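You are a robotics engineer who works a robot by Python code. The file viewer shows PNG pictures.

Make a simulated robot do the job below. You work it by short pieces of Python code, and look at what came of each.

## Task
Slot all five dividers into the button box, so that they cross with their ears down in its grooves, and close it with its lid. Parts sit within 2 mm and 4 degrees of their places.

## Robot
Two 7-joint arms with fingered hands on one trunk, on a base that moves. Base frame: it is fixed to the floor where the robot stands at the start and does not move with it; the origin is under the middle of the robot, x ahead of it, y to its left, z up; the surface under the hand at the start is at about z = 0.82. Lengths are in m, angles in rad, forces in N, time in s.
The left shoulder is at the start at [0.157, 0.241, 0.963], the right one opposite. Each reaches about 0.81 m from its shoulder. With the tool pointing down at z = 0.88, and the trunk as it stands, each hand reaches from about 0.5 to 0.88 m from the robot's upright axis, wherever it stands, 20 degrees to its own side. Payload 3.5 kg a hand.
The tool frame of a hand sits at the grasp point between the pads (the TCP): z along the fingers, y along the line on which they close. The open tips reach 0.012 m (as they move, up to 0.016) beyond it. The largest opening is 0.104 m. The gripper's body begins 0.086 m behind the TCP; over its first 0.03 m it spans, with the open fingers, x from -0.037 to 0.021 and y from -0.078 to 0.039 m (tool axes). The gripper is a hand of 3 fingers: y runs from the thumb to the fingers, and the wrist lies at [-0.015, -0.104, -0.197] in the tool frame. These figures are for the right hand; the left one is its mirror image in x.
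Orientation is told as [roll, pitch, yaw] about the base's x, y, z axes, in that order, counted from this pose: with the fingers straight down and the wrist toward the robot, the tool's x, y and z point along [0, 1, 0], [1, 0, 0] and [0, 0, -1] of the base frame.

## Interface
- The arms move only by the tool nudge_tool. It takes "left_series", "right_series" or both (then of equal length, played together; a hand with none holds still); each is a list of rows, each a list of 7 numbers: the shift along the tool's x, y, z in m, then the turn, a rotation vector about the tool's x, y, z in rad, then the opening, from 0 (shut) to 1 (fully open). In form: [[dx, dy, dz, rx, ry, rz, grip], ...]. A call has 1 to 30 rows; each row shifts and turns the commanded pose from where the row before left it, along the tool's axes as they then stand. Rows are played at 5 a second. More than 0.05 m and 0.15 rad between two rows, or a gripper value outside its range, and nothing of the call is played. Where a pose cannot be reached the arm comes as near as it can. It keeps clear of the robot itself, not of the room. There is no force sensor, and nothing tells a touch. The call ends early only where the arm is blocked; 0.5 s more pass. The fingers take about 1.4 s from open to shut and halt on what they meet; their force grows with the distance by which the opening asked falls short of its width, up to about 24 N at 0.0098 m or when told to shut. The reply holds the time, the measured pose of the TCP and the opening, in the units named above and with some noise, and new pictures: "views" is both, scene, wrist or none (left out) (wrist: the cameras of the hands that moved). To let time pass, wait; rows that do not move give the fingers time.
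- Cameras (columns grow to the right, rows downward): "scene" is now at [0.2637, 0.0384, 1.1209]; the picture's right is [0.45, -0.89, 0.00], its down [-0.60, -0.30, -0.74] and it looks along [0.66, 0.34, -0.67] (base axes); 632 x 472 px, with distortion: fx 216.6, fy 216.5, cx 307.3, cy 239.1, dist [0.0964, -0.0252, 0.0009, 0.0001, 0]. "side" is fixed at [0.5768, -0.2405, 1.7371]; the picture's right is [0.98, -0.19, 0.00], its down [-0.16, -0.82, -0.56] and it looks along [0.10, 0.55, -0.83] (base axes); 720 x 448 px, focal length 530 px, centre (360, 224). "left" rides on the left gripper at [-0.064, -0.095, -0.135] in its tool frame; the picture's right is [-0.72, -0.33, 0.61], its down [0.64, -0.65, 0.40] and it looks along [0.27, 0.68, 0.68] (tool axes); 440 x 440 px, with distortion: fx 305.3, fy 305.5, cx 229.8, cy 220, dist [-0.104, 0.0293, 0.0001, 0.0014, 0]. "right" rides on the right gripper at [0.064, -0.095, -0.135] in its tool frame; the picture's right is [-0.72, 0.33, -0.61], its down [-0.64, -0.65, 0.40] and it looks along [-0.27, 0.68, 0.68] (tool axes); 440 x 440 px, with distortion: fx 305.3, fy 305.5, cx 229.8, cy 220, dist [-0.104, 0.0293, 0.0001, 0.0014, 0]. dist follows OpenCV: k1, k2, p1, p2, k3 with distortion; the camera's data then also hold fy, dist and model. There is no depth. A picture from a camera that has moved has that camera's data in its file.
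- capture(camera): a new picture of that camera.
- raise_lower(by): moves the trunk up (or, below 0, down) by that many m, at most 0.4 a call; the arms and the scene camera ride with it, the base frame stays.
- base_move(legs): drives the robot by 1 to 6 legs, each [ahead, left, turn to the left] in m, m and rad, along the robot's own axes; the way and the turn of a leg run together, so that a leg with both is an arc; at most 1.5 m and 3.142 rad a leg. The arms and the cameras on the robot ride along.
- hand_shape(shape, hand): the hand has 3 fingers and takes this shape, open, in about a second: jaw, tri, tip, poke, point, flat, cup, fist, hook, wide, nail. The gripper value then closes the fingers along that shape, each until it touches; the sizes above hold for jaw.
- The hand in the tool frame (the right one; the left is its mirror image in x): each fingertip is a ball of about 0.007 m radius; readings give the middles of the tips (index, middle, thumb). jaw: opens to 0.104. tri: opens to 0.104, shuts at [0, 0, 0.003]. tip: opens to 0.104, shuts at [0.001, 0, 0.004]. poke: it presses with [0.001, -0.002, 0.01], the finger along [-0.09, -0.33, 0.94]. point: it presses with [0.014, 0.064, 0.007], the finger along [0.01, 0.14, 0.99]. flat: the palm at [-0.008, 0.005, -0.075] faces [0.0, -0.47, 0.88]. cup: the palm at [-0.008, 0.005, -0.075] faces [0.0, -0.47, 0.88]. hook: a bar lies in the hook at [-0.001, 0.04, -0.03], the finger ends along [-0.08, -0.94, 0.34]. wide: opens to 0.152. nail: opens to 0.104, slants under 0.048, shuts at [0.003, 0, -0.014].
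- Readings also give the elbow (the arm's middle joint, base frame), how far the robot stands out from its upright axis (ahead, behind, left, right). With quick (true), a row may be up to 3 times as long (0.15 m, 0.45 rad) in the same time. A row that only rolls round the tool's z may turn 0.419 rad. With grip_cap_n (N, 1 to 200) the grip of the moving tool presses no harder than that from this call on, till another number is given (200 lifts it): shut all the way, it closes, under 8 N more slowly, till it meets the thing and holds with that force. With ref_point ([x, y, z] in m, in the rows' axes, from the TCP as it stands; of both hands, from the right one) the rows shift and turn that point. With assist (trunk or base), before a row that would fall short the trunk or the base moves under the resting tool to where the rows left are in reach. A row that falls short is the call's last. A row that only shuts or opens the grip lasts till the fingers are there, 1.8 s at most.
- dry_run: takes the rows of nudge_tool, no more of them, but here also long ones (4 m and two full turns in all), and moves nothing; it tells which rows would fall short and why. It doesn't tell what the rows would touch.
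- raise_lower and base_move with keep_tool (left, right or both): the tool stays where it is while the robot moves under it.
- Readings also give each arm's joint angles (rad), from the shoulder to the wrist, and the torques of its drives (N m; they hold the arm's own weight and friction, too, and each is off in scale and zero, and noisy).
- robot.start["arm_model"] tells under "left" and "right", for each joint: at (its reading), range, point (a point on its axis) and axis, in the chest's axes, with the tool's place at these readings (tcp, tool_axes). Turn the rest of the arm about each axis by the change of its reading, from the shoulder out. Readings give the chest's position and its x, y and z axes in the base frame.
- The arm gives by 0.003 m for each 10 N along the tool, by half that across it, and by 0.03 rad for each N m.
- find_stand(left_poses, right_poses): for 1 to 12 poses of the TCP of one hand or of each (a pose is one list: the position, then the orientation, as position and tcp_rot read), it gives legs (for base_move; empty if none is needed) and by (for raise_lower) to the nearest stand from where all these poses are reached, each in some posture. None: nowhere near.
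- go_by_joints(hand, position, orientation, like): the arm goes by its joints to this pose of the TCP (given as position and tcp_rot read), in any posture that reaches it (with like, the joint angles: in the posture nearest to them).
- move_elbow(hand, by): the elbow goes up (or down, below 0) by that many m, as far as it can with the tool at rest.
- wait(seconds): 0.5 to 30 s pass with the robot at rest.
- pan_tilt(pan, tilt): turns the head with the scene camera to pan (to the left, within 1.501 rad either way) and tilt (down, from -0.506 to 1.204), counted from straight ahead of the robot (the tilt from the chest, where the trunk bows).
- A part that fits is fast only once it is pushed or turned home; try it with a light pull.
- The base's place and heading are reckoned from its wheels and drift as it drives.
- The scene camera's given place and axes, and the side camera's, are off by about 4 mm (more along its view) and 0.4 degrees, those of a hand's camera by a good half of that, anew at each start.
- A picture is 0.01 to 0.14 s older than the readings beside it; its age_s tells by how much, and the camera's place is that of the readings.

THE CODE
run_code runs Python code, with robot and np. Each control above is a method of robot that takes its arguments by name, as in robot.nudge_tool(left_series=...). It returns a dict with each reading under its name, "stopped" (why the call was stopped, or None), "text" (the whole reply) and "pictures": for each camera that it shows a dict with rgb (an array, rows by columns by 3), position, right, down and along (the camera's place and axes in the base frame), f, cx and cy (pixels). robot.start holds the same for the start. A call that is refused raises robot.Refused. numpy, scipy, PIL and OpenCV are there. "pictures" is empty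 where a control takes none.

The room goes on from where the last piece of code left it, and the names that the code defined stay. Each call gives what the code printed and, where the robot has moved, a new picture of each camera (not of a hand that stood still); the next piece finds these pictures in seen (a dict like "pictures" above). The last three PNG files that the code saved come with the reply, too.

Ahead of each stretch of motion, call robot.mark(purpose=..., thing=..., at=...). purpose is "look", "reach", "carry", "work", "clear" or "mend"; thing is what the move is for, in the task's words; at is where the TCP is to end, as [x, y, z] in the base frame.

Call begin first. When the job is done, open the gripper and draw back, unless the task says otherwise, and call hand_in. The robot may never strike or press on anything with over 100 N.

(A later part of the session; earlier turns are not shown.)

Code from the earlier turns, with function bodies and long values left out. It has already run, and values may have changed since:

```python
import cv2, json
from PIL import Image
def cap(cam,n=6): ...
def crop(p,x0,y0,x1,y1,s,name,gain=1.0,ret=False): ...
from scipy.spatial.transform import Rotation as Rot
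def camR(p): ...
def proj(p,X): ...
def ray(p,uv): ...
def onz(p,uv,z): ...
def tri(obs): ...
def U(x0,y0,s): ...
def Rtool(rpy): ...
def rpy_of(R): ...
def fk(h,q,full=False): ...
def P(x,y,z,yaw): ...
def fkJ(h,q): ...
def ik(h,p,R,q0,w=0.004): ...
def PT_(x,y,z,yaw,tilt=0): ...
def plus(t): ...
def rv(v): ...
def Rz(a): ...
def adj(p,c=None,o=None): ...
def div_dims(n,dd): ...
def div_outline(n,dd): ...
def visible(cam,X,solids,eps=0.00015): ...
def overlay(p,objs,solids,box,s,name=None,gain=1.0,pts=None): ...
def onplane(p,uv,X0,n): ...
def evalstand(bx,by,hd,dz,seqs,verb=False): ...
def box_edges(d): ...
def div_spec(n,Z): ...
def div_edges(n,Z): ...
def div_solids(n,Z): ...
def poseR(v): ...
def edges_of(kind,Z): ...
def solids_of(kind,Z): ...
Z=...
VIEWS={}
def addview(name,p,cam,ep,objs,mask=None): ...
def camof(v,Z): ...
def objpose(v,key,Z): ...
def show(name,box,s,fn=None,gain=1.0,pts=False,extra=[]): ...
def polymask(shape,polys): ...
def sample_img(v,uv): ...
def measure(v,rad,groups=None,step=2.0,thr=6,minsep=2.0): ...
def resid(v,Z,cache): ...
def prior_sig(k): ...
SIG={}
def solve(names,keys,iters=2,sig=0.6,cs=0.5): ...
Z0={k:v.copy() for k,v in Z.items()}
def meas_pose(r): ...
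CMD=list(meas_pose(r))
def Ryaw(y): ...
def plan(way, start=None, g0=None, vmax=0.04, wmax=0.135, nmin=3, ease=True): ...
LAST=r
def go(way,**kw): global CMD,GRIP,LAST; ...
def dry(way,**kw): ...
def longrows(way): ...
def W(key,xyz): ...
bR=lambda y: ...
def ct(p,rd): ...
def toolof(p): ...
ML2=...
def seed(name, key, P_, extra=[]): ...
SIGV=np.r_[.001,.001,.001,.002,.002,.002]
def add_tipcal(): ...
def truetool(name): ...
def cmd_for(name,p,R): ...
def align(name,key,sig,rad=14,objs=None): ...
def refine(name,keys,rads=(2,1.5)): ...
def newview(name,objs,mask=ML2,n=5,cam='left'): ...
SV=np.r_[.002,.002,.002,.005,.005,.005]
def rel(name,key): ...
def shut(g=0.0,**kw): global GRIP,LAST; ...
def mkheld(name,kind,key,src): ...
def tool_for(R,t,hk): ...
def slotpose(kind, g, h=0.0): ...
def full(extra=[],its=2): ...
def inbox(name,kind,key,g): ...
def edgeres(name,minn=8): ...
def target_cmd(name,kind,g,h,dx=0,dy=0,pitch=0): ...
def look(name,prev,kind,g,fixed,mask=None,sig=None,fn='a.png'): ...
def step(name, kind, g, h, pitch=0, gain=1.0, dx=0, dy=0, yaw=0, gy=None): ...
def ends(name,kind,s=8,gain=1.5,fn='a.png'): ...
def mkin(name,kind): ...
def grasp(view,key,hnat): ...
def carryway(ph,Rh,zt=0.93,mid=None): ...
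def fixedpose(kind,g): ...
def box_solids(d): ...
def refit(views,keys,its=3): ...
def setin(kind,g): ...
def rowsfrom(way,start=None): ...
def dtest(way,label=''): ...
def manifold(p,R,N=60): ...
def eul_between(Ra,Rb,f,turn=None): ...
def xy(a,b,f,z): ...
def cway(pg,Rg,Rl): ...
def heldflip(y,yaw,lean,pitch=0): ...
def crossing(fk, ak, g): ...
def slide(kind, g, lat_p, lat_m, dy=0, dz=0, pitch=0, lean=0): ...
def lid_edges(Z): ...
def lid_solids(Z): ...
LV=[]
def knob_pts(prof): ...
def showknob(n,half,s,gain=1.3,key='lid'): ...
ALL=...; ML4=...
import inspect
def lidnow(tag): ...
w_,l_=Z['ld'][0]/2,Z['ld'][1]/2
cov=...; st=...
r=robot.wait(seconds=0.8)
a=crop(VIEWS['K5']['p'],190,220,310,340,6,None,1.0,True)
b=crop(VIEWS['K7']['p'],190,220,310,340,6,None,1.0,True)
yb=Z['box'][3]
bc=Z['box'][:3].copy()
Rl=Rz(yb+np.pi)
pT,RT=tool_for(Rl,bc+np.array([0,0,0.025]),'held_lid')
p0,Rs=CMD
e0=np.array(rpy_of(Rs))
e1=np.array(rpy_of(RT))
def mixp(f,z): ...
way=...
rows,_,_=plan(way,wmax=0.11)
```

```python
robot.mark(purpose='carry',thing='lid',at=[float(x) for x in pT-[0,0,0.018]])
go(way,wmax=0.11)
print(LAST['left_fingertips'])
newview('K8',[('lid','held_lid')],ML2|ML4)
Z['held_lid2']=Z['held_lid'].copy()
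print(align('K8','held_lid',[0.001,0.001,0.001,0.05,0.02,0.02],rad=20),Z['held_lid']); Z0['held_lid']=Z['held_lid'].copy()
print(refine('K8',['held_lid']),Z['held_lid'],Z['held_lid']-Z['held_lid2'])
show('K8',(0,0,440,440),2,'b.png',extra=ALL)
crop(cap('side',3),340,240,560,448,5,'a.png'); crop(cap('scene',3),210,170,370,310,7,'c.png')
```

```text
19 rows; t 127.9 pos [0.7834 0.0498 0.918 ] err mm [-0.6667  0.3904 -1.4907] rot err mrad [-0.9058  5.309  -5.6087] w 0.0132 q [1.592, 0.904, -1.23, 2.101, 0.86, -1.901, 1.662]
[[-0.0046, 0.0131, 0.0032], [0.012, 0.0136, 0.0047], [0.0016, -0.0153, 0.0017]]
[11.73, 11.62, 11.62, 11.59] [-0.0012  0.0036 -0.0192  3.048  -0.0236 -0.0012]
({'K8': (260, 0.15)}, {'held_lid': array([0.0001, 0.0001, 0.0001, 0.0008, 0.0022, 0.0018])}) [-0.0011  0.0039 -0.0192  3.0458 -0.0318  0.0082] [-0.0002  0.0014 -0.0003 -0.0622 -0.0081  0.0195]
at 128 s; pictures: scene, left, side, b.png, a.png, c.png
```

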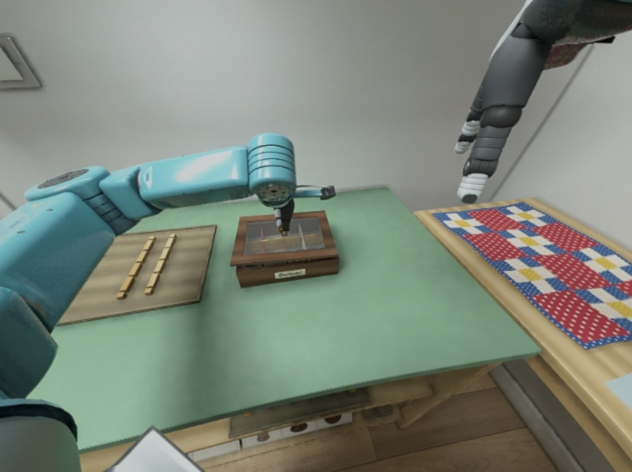

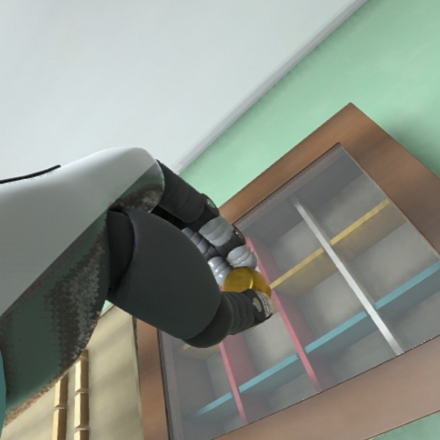

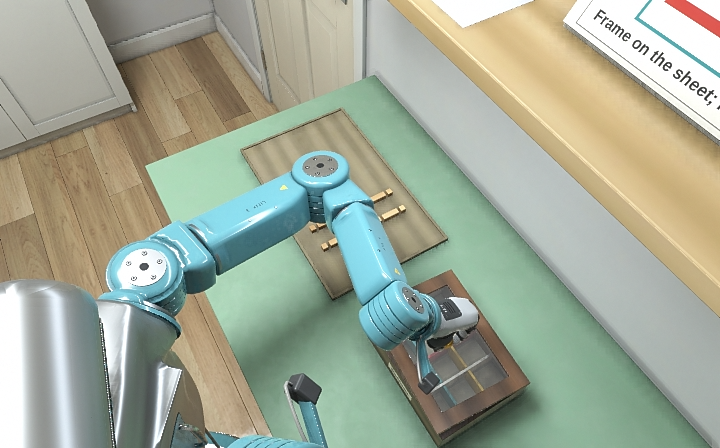

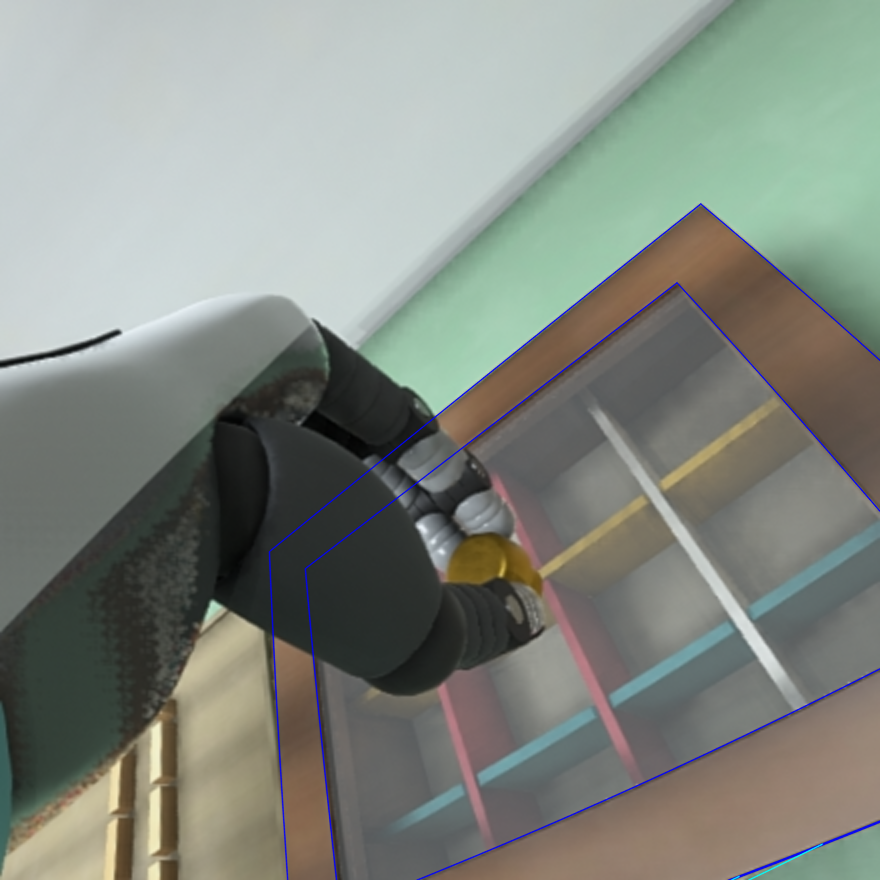

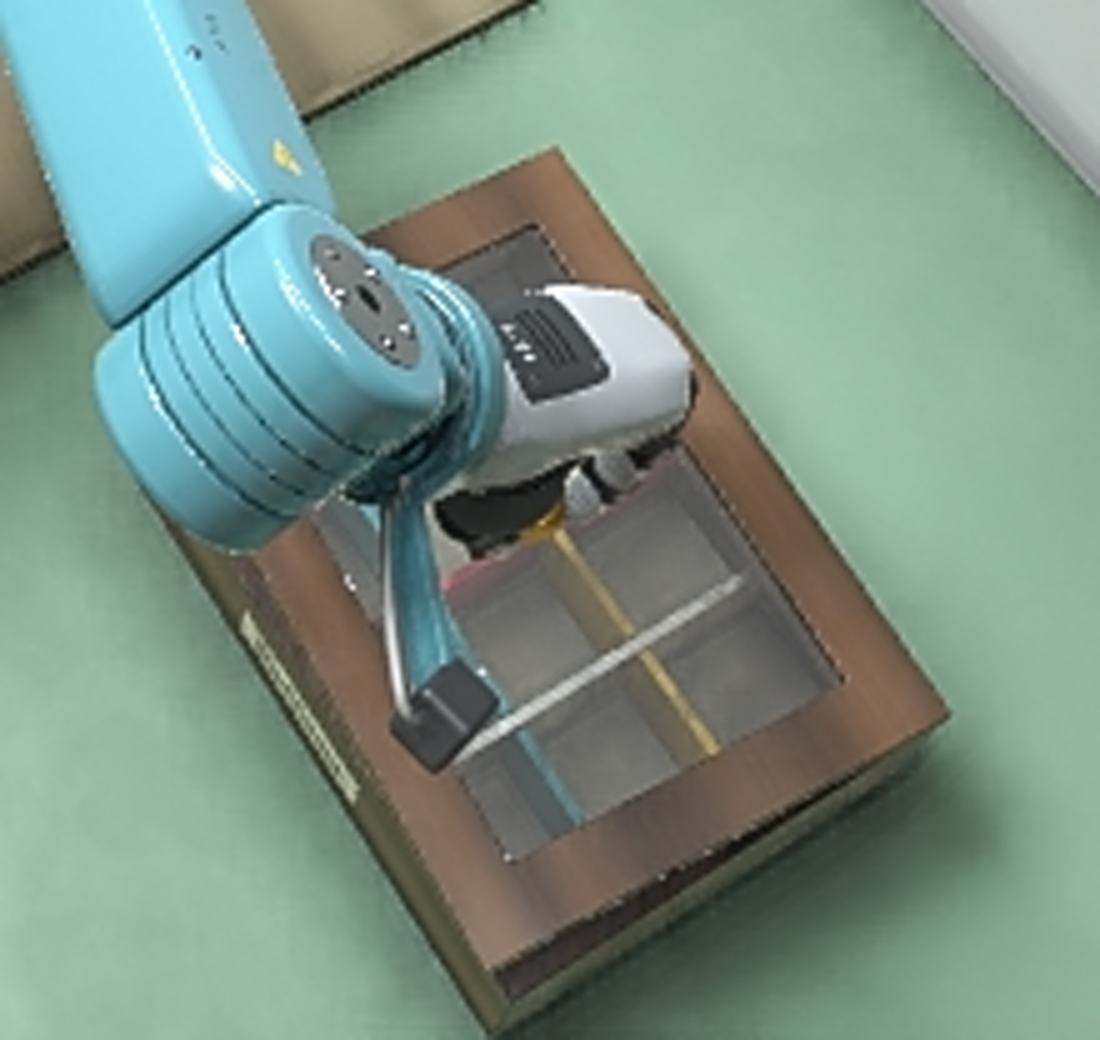

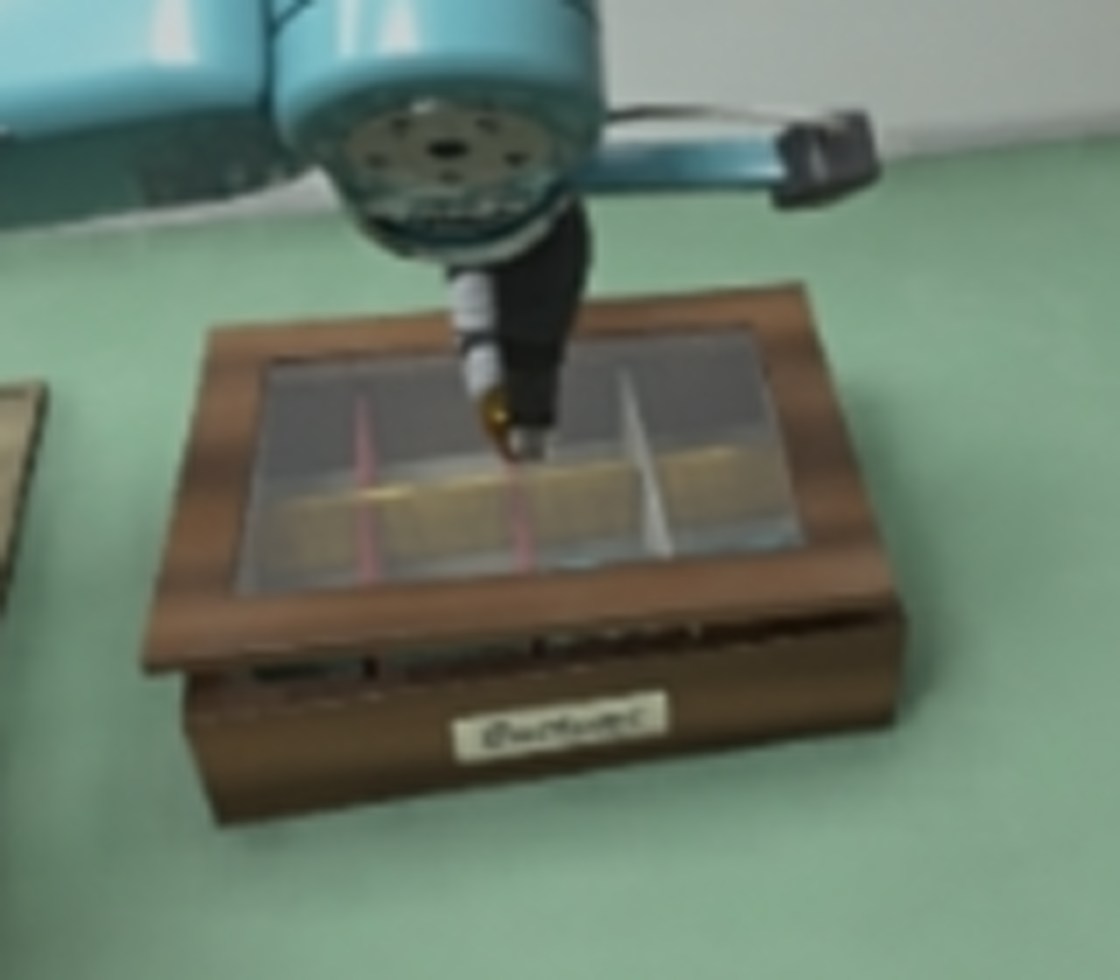

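```python
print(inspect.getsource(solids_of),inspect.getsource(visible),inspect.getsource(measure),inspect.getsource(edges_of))
print(solids_of('lid',Z))
```

```text
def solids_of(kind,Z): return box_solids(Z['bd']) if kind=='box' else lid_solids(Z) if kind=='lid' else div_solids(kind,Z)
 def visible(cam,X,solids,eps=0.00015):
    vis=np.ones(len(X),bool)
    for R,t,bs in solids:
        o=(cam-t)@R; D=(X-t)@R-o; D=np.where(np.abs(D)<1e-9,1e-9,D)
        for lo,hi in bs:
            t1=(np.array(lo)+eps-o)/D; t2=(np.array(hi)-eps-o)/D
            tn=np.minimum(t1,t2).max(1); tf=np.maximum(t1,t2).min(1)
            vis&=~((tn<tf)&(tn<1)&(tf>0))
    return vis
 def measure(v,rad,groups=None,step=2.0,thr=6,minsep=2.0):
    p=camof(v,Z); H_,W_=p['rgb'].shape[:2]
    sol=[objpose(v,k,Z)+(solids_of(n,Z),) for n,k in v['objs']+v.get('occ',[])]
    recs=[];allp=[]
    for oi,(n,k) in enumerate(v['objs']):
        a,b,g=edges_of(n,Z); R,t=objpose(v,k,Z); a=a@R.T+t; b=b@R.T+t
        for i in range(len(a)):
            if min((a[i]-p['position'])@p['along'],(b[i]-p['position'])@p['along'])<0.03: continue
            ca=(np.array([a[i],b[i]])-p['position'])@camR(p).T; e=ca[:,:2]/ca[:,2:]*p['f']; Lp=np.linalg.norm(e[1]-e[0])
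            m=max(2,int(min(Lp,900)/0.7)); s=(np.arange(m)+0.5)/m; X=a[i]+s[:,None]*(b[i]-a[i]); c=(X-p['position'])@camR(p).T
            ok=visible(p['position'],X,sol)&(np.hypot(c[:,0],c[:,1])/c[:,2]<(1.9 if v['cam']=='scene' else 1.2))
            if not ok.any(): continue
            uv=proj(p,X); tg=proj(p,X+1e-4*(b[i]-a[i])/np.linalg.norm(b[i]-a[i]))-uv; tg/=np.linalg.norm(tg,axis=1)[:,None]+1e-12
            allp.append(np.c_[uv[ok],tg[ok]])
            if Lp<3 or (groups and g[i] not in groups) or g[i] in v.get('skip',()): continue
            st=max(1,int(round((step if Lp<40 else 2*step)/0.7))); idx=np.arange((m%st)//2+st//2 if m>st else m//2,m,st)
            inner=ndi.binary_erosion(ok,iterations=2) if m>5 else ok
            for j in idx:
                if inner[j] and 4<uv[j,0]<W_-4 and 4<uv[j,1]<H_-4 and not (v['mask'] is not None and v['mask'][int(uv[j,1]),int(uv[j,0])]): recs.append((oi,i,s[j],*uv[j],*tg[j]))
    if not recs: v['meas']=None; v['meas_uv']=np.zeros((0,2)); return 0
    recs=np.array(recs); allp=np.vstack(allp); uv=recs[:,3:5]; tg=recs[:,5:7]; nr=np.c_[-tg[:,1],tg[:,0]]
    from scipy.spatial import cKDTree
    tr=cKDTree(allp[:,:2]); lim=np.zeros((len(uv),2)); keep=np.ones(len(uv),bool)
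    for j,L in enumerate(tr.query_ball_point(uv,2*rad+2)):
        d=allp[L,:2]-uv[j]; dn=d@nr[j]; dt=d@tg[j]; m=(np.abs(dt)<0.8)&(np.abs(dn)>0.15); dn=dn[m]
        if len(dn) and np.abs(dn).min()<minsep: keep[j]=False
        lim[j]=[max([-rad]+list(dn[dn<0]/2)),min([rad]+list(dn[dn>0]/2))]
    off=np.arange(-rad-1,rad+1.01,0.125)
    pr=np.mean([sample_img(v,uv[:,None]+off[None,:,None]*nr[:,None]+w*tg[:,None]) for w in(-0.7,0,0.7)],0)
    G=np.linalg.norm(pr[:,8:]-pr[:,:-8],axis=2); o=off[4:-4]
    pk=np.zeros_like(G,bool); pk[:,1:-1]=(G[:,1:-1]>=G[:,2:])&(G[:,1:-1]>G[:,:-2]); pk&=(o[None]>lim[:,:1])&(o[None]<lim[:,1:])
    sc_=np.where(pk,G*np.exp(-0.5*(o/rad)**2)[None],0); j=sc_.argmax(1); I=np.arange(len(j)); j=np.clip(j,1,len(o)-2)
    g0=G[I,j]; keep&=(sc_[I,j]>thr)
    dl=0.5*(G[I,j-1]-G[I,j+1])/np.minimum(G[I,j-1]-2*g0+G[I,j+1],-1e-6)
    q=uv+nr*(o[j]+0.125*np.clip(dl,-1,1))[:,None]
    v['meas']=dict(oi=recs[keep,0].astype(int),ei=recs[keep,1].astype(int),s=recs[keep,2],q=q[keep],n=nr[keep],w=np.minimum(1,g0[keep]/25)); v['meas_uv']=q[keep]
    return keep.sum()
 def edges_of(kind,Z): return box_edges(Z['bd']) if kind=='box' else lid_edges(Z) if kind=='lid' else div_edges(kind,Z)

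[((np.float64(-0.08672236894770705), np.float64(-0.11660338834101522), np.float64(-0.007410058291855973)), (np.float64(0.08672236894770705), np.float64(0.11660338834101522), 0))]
at 128 s; pictures: none, as the robot has not moved
```

```python
def lid_solids(Z):
    Wd,Ld,tk,fw=Z['ld'][:4]; w,l=Wd/2,Ld/2
    S=[((-w,-l,-tk),(-w+fw,l,0)),((w-fw,-l,-tk),(w,l,0)),((-w,-l,-tk),(w,-l+fw,0)),((-w,l-fw,-tk),(w,l,0))]
    a,b=0.074,0.104; zl=-0.014
    S+=[((-a,-b,zl),(-a+0.005,b,0)),((a-0.005,-b,zl),(a,b,0)),((-a,-b,zl),(a,-b+0.005,0)),((-a,b-0.005,zl),(a,b,0))]
    return S
def polymask(shape,polys):
    m=np.zeros(shape[:2],np.uint8)
    for P in polys: cv2.fillPoly(m,[np.array(P,np.int32)],1)
    return m.astype(bool)
MS=polymask((448,720),[[(330,240),(408,240),(410,284),(440,290),(474,296),(483,315),(480,333),(452,352),(434,356),(444,380),(428,399),(414,388),(413,348),(386,356),(355,325)]])
MC=polymask((472,632),[[(250,170),(340,170),(340,202),(297,205),(293,238),(276,238),(272,210),(250,204)]])
def lidfit(tag,init=None,first=False):
    global LV
    newview(tag,ALL+[('lid','lidw')],ML2|ML4)
    addview(tag+'s',cap('side',5),'side','epA',ALL+[('lid','lidw')],MS); Z['v_'+tag+'s']=Z['v_Fs'].copy()
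    addview(tag+'c',cap('scene',5),'scene','epC',ALL+[('lid','lidw')],MC); Z['v_'+tag+'c']=Z['v_H1c'].copy(); SIG['v_'+tag+'c']=SIGV; Z0['v_'+tag+'c']=np.zeros(6)
    DV=[o for o in ALL if o[0]!='box']
    VIEWS[tag]['objs']=[('lid','held_lid')]
    s1=align(tag,'held_lid',[0.001,0.001,0.001,0.03,0.02,0.02],rad=16); Z0['held_lid']=Z['held_lid'].copy(); refine(tag,['held_lid'])
    VIEWS[tag]['objs']=ALL+[('lid','held_lid')]
    s2=align(tag,'v_'+tag,SV,rad=12,objs=DV); st,cov=refine(tag,['v_'+tag,'held_lid'])
    R,t=objpose(VIEWS[tag],'held_lid',Z); e=Rot.from_matrix(R).as_euler('xyz'); Z['lidw']=np.r_[t,e[2]%(2*np.pi),e[1],e[0]]; Z0['lidw']=Z['lidw'].copy()
    print('hand only',s1[0],s2[0],st,'v',Z['v_'+tag],'held',Z['held_lid']); lidrel()
    VIEWS[tag]['objs']=ALL+[('lid','lidw')]
    for rad in(2,1.5):
        for n in(tag,tag+'s',tag+'c'): measure(VIEWS[n],rad,minsep=1.5)
        st,cov=solve([tag,tag+'s',tag+'c'],['lidw','v_'+tag,'v_'+tag+'c'],cs=rad/3)
    print('all',st,cov['lidw']); lidrel()
def lidrel():
    R,t=poseR(Z['lidw']); Rb=Rz(Z['box'][3]); 
    print(' lid in box frame mm',((t-Z['box'][:3])@Rb*1000).round(2),'rot mrad',(Rot.from_matrix(Rb.T@R@Rz(np.pi)).as_rotvec()*1000).round(1))
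lidfit('M1')
show('M1',(140,80,440,440),3,'b.png',pts=False); show('M1s',(340,240,560,448),5,'a.png'); show('M1c',(210,170,370,310),7,'c.png')
```

```text
hand only 11.95 7.45 {'M1': (717, 0.12)} v [ 0.0004  0.0001 -0.0003 -0.0014 -0.0013 -0.0007] held [-0.0011  0.0039 -0.0192  3.0458 -0.0317  0.0081]
 lid in box frame mm [ 0.46  2.31 22.41] rot mrad [-14.1  10.3 -67.8]
all {'M1': (717, 0.12), 'M1s': (264, 0.15), 'M1c': (231, 0.22)} [0.0001 0.0001 0.0002 0.0009 0.0018 0.0016]
 lid in box frame mm [ 0.47  2.32 22.25] rot mrad [-13.3   8.3 -67.1]
at 128 s; pictures: b.png, a.png, c.png
```

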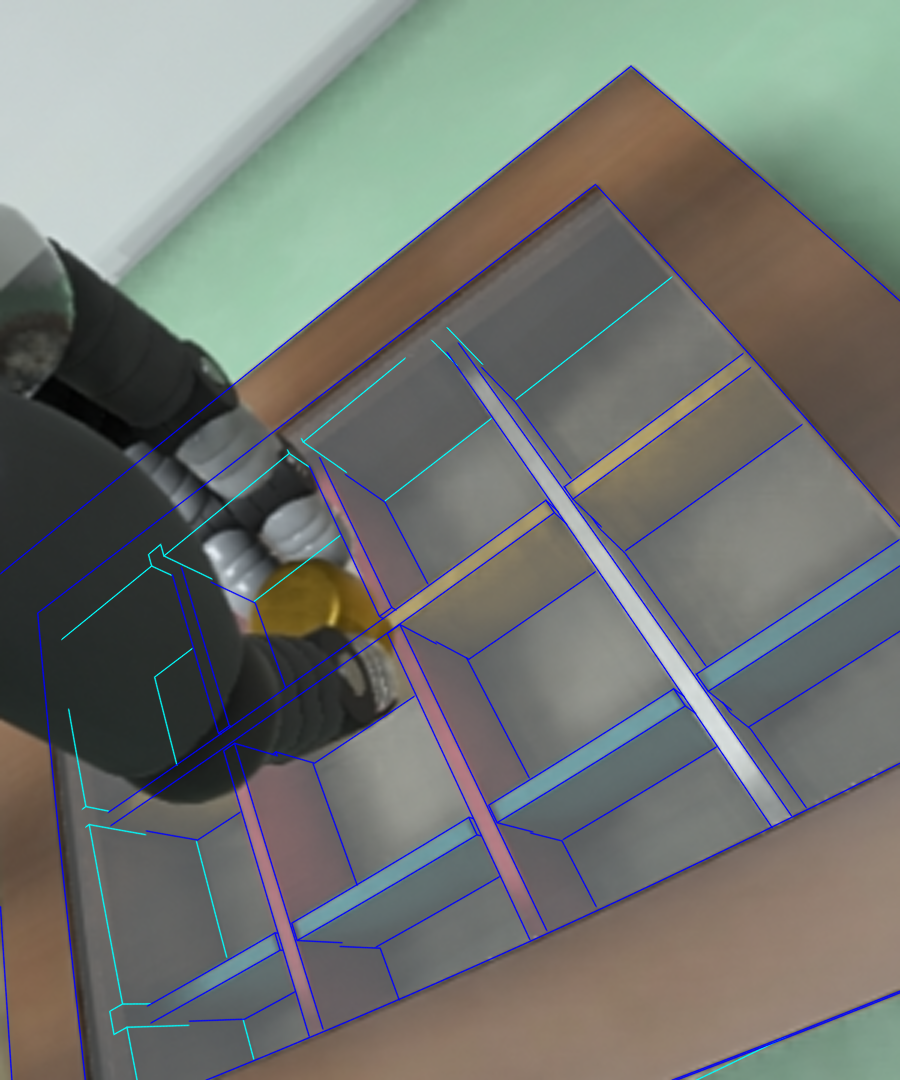

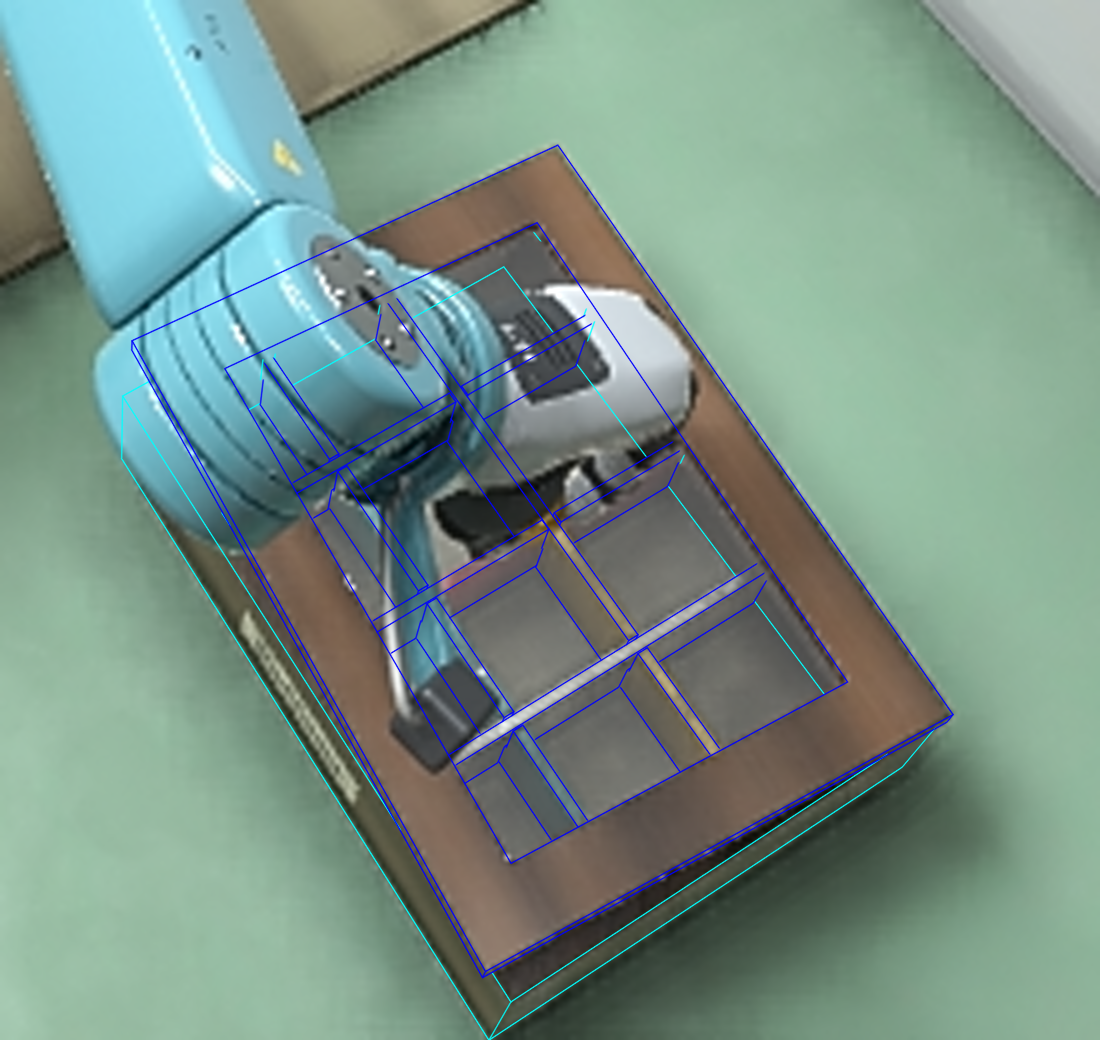

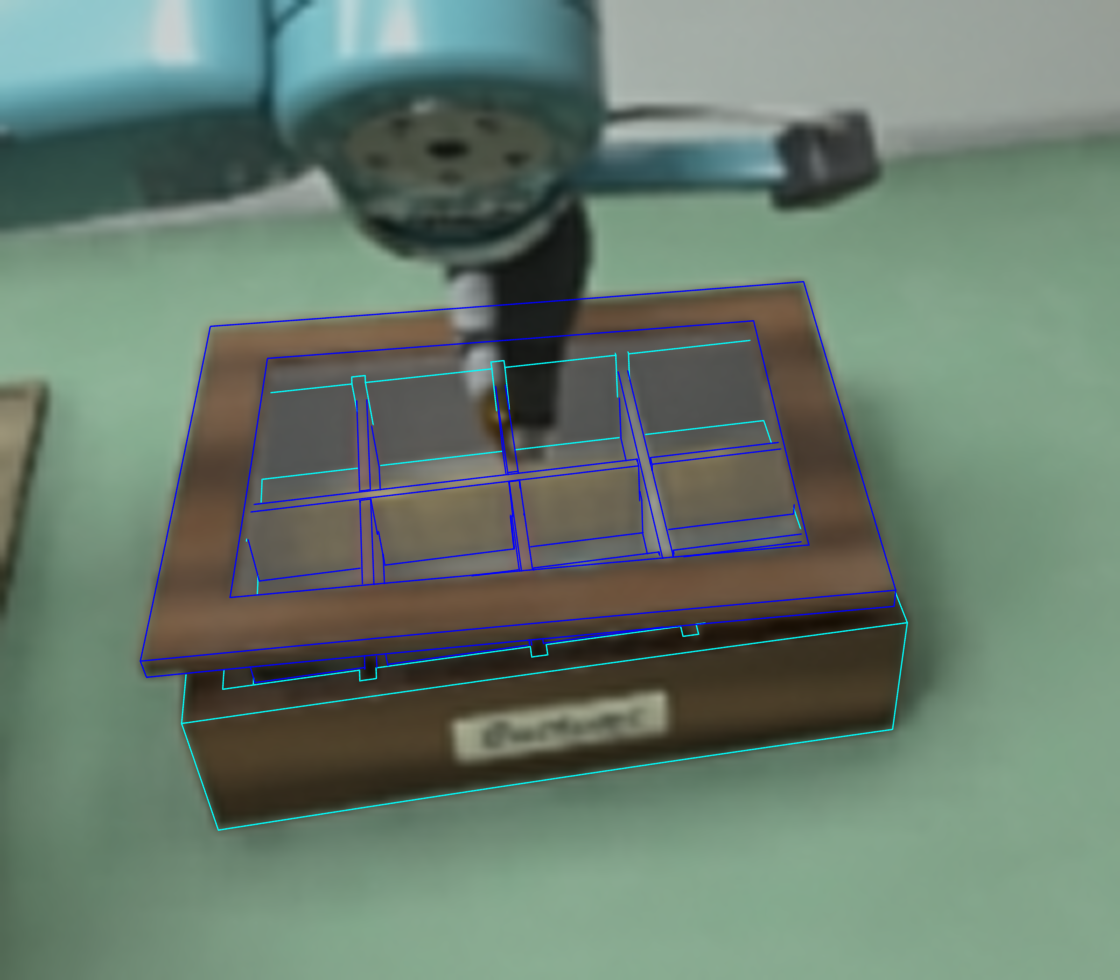

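```python
def lidcmd(off,rot=(0,0,0)):
    R,t=poseR(Z['lidw']); Rb=Rz(Z['box'][3]); Rd=Rb@rv(list(rot))@Rz(np.pi); td=Z['box'][:3]+Rb@np.array(off)
    dR=Rd@R.T
    return td+dR@(CMD[0]-t),dR@CMD[1]
pc,Rc=lidcmd([0,0,0.0175]); print(pc,rpy_of(Rc))
robot.mark(purpose='carry',thing='lid',at=[float(x) for x in pc-[0,0,0.010]])
go([(pc,Rc,0.0)],nmin=5)
print(LAST['left_fingertips'])
lidfit('M2')
show('M2',(140,80,440,440),3,'b.png',pts=False); show('M2c',(210,170,370,310),7,'c.png')
```

```text
[0.7846 0.0468 0.9147] [ 0.0006 -0.0324  0.4424]
5 rows; t 129.2 pos [0.7829 0.0462 0.9131] err mm [-1.7219 -0.6472 -1.5795] rot err mrad [-0.7018  2.3666 -2.4001] w 0.0132 q [1.681, 0.873, -1.37, 2.072, 0.887, -1.901, 1.777]
[[-0.0046, 0.0131, 0.0032], [0.012, 0.0136, 0.0047], [0.0016, -0.0153, 0.0017]]
hand only 12.34 7.16 {'M2': (709, 0.11)} v [-0.001   0.0002 -0.001   0.0007 -0.002   0.0001] held [-0.0017  0.004  -0.0191  3.0451 -0.0266  0.0114]
 lid in box frame mm [-0.62 -1.19 17.52] rot mrad [-5.3 -6.5  1.9]
all {'M2': (709, 0.11), 'M2s': (244, 0.15), 'M2c': (218, 0.16)} [0.0001 0.0001 0.0002 0.0009 0.0018 0.0016]
 lid in box frame mm [-0.59 -1.17 17.48] rot mrad [-5.6 -6.6  2.1]
at 129 s; pictures: scene, left, side, b.png, c.png
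```

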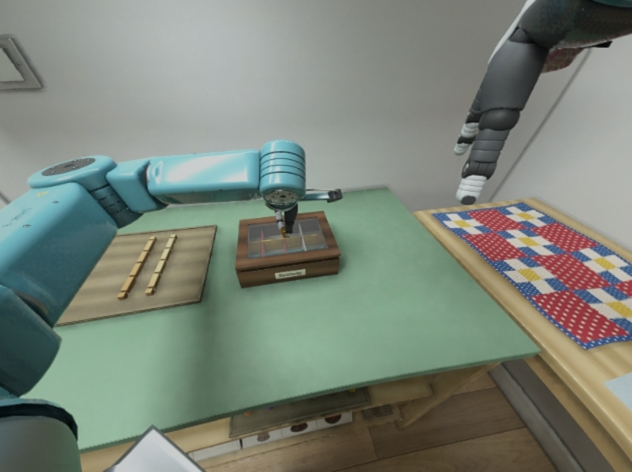

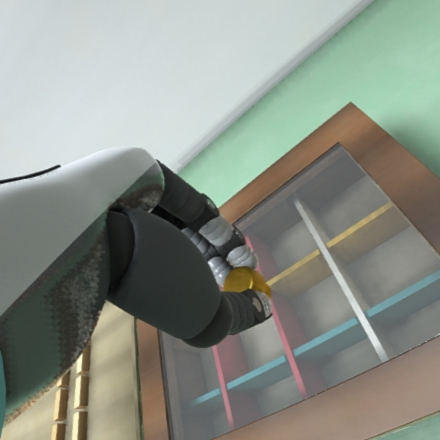

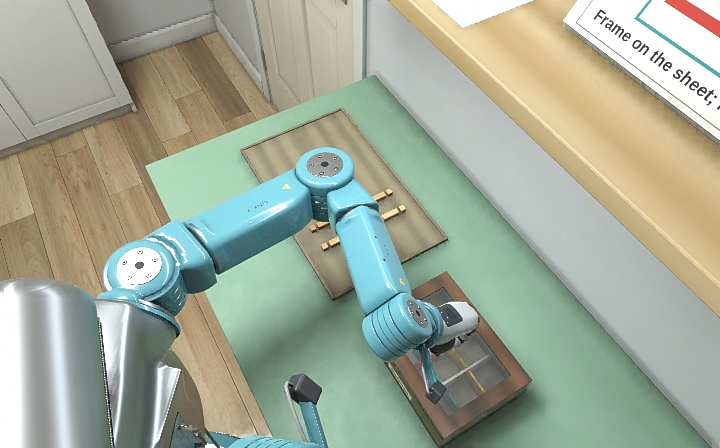

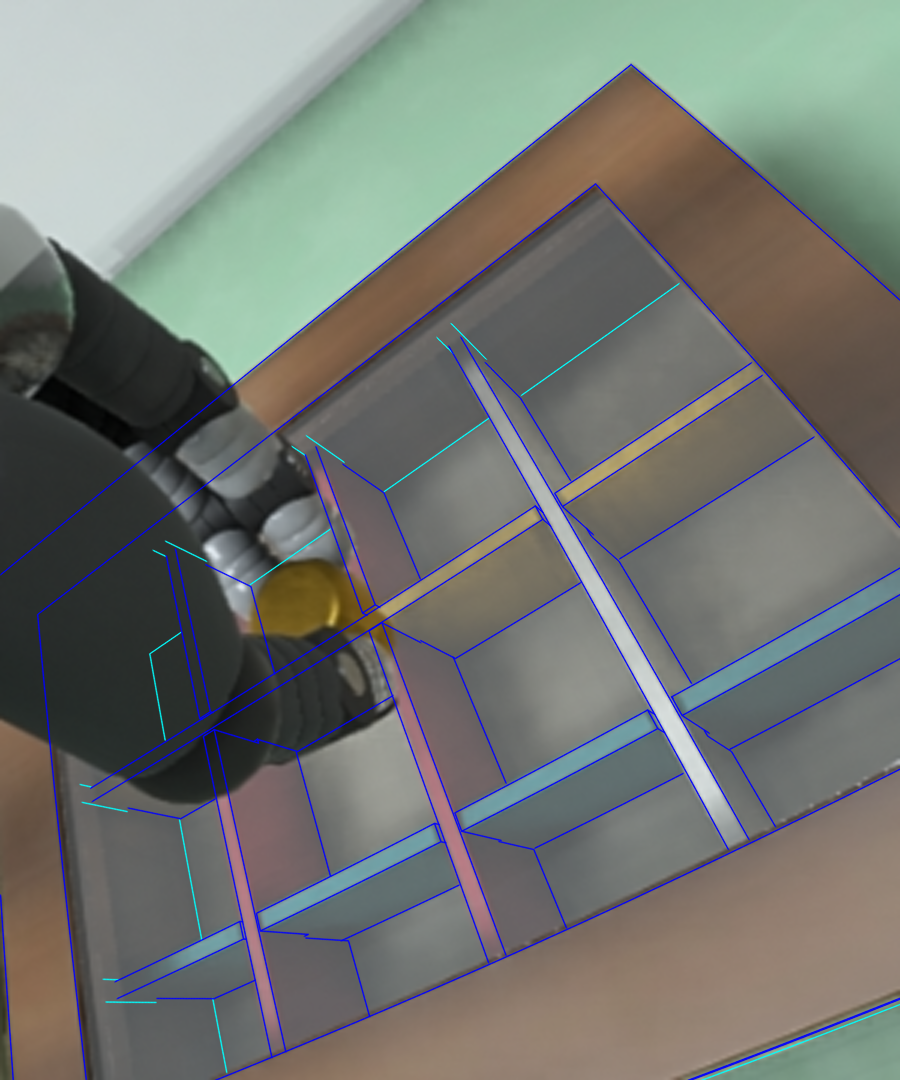

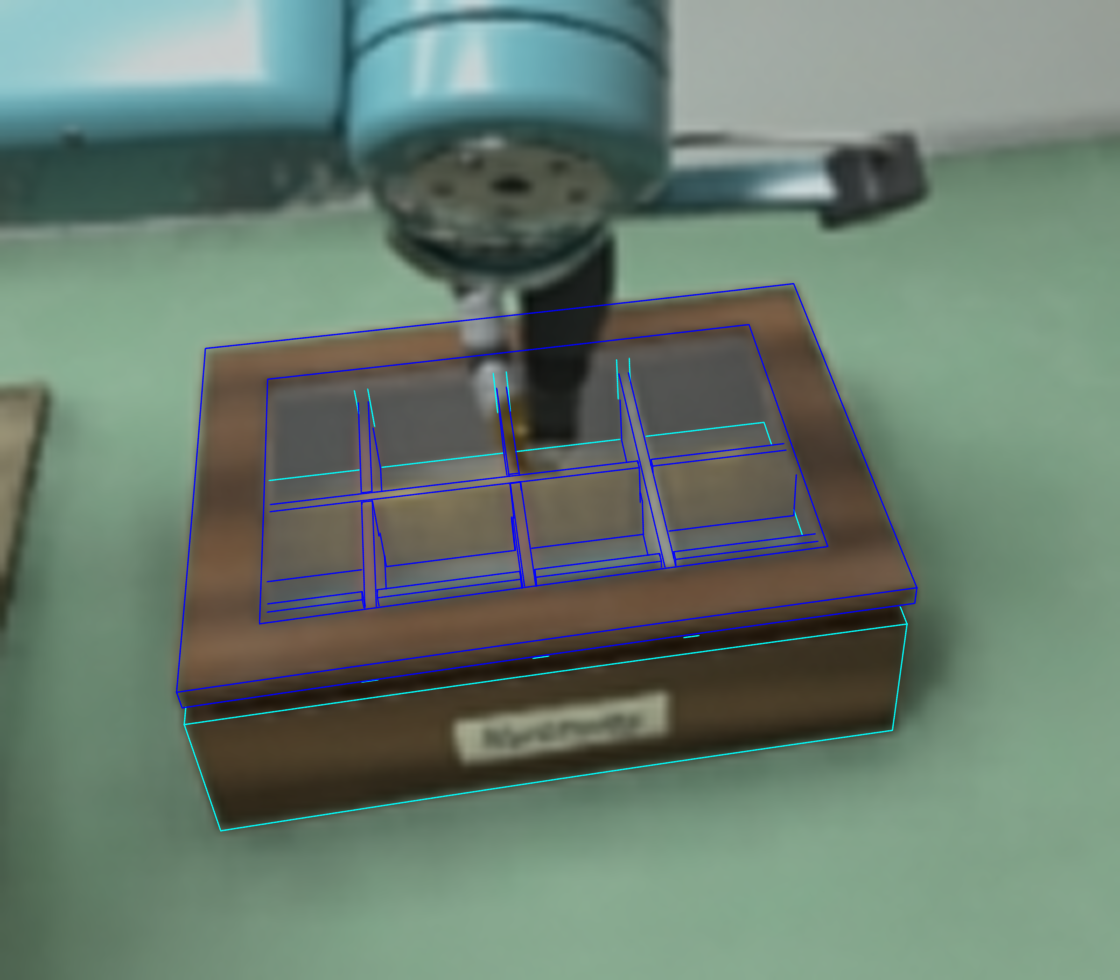

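```python
p1,R1=lidcmd([0,0,0.0155]); p2,R2=lidcmd([0,0,0.011])
robot.mark(purpose='carry',thing='lid',at=[float(x) for x in p2-[0,0,0.004]])
go([(p1,R1,0.0,0.0015),(p2,R2,0.0,0.002)],nmin=5)
print(LAST['left_fingertips'])
lidfit('M3')
show('M3',(140,80,440,440),3,'b.png',pts=False); show('M3c',(210,170,370,310),7,'c.png')
```

```text
6 rows; t 130.7 pos [0.7841 0.0482 0.9067] err mm [-0.8551  0.1202 -1.4761] rot err mrad [0.948  3.102  0.9168] w 0.0129 q [1.669, 0.874, -1.374, 2.066, 0.881, -1.894, 1.772]
[[-0.0059, 0.0113, 0.0034], [0.012, 0.0136, 0.0047], [0.0011, -0.0165, 0.0025]]
hand only 12.22 7.32 {'M3': (728, 0.11)} v [ 0.0002 -0.001   0.0004 -0.0006 -0.0015  0.001 ] held [-0.0011  0.0042 -0.0192  3.0346 -0.0302 -0.0053]
 lid in box frame mm [ 0.49  0.73 11.14] rot mrad [20.6  5.2 -9. ]
all {'M3': (728, 0.1), 'M3s': (240, 0.15), 'M3c': (202, 0.16)} [0.0001 0.0001 0.0002 0.0009 0.0019 0.0017]
 lid in box frame mm [ 0.48  0.77 11.12] rot mrad [20.2  5.4 -8.6]
at 131 s; pictures: scene, left, side, b.png, c.png
```

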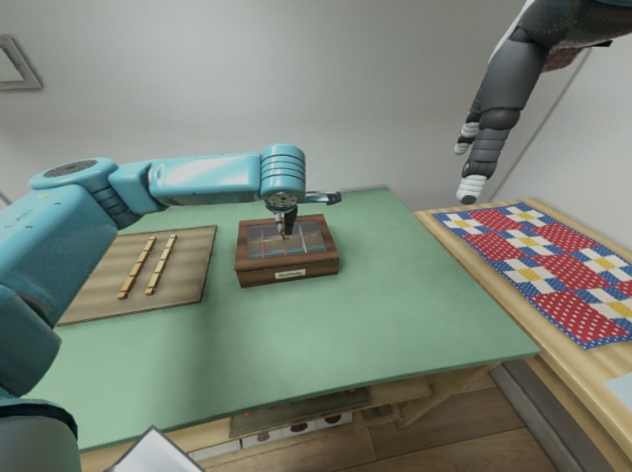

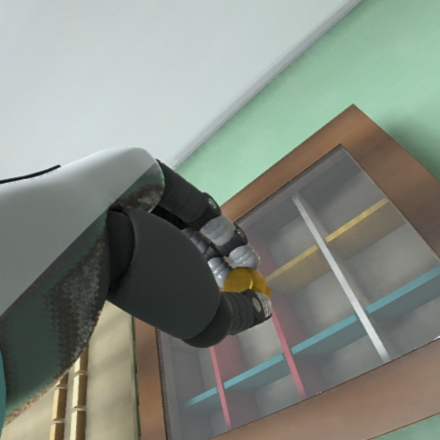

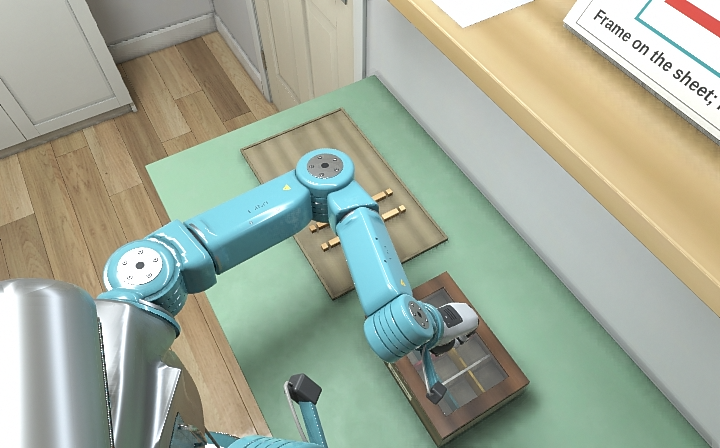

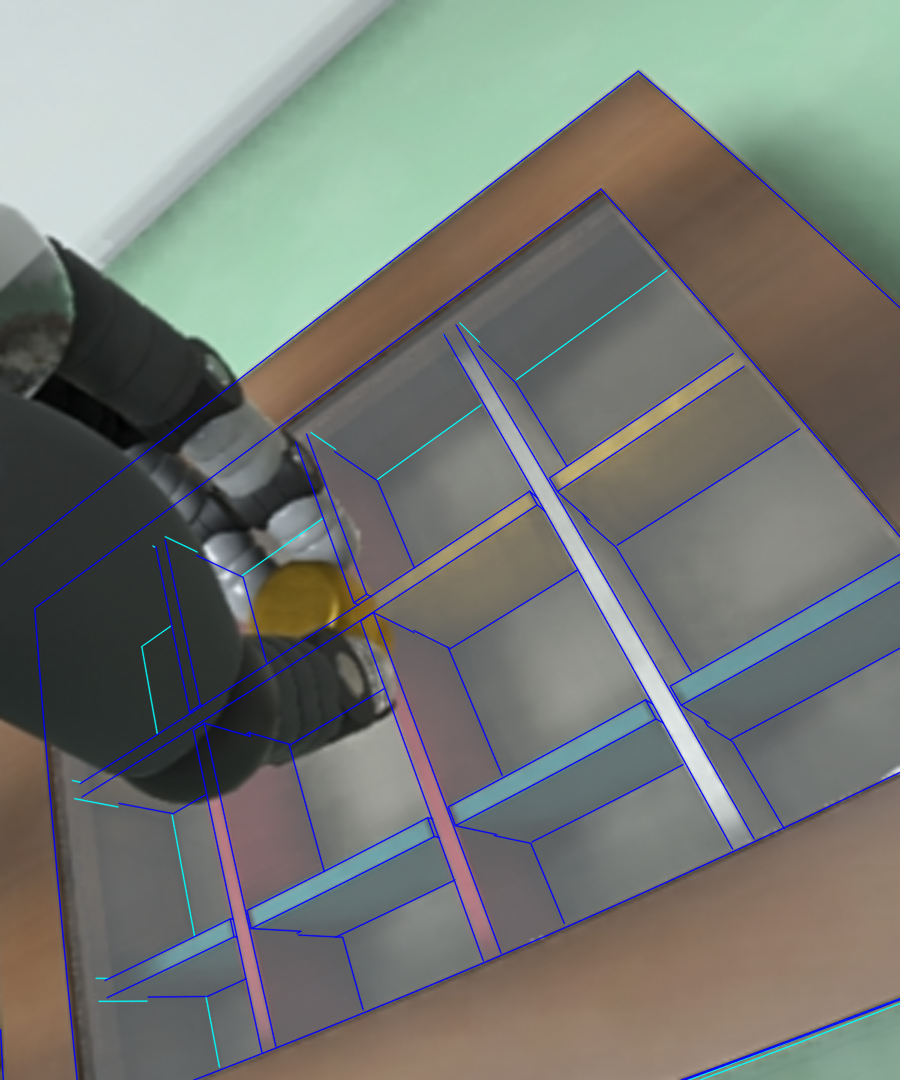

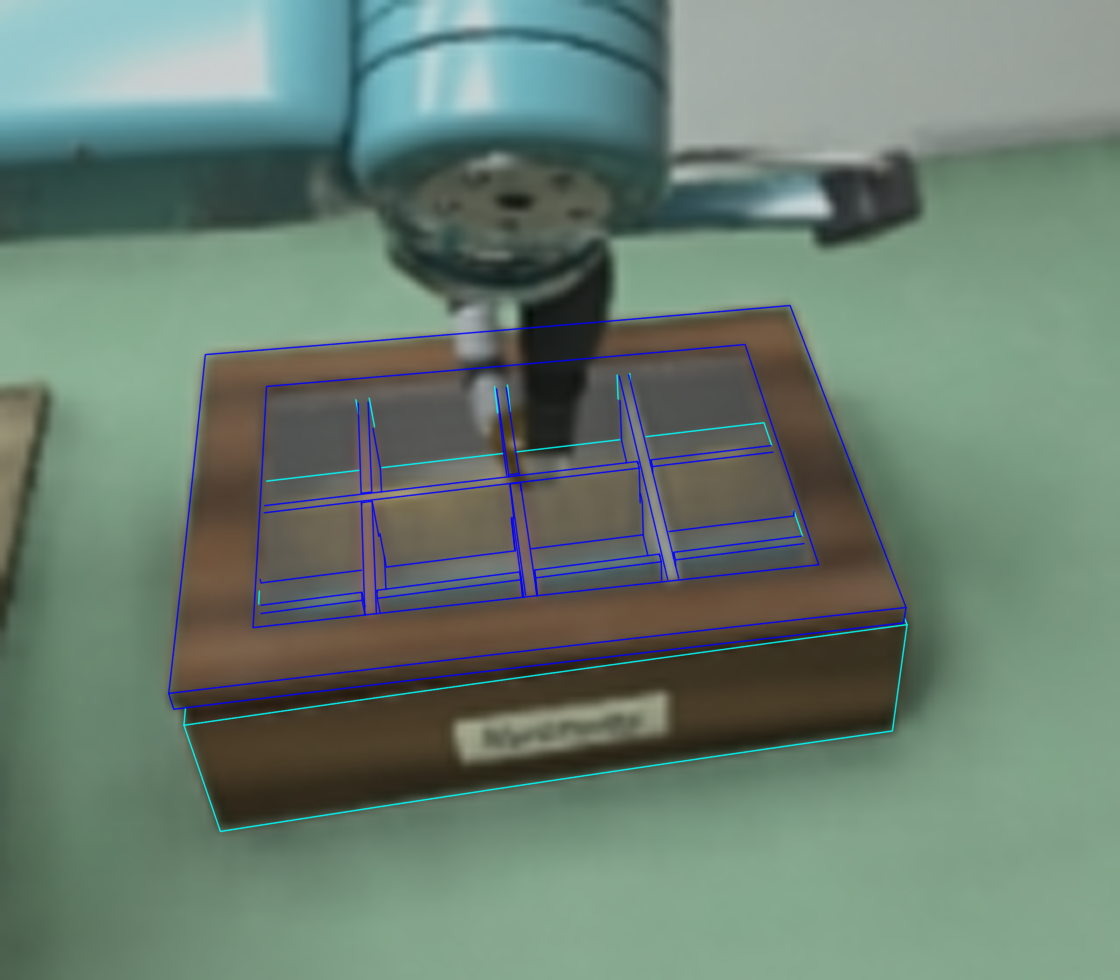

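```python
Rb=Rz(yb)
pc=CMD[0]+Rb@np.array([-0.0005,-0.0010,0]); Rc=Rz(0.010)@CMD[1]
robot.mark(purpose='carry',thing='lid',at=[float(x) for x in pc-[0,0,0.004]])
go([(pc,Rc,0.0)],nmin=3)
print(LAST['left_fingertips'])
lidfit('M4')
show('M4c',(210,170,370,310),7,'c.png')
```

```text
3 rows; t 131.3 pos [0.7828 0.0471 0.9069] err mm [-2.0192  0.13   -1.2761] rot err mrad [ 3.6189  4.4156 -0.0076] w 0.0129 q [1.669, 0.866, -1.374, 2.061, 0.883, -1.904, 1.782]
[[-0.0059, 0.0113, 0.0034], [0.012, 0.0136, 0.0047], [0.0011, -0.0165, 0.0025]]
hand only 12.24 7.32 {'M4': (716, 0.1)} v [ 0.0003  0.0005 -0.      0.0002 -0.0012  0.0006] held [-0.0011  0.0043 -0.0191  3.0278 -0.0272 -0.0038]
 lid in box frame mm [ 0.07  0.38 10.96] rot mrad [21.   3.7 -5.8]
all {'M4': (716, 0.1), 'M4s': (242, 0.15), 'M4c': (197, 0.17)} [0.0001 0.0001 0.0002 0.0009 0.0019 0.0017]
 lid in box frame mm [ 0.08  0.41 10.93] rot mrad [20.9  3.4 -5.7]
at 131 s; pictures: scene, side, c.png
```

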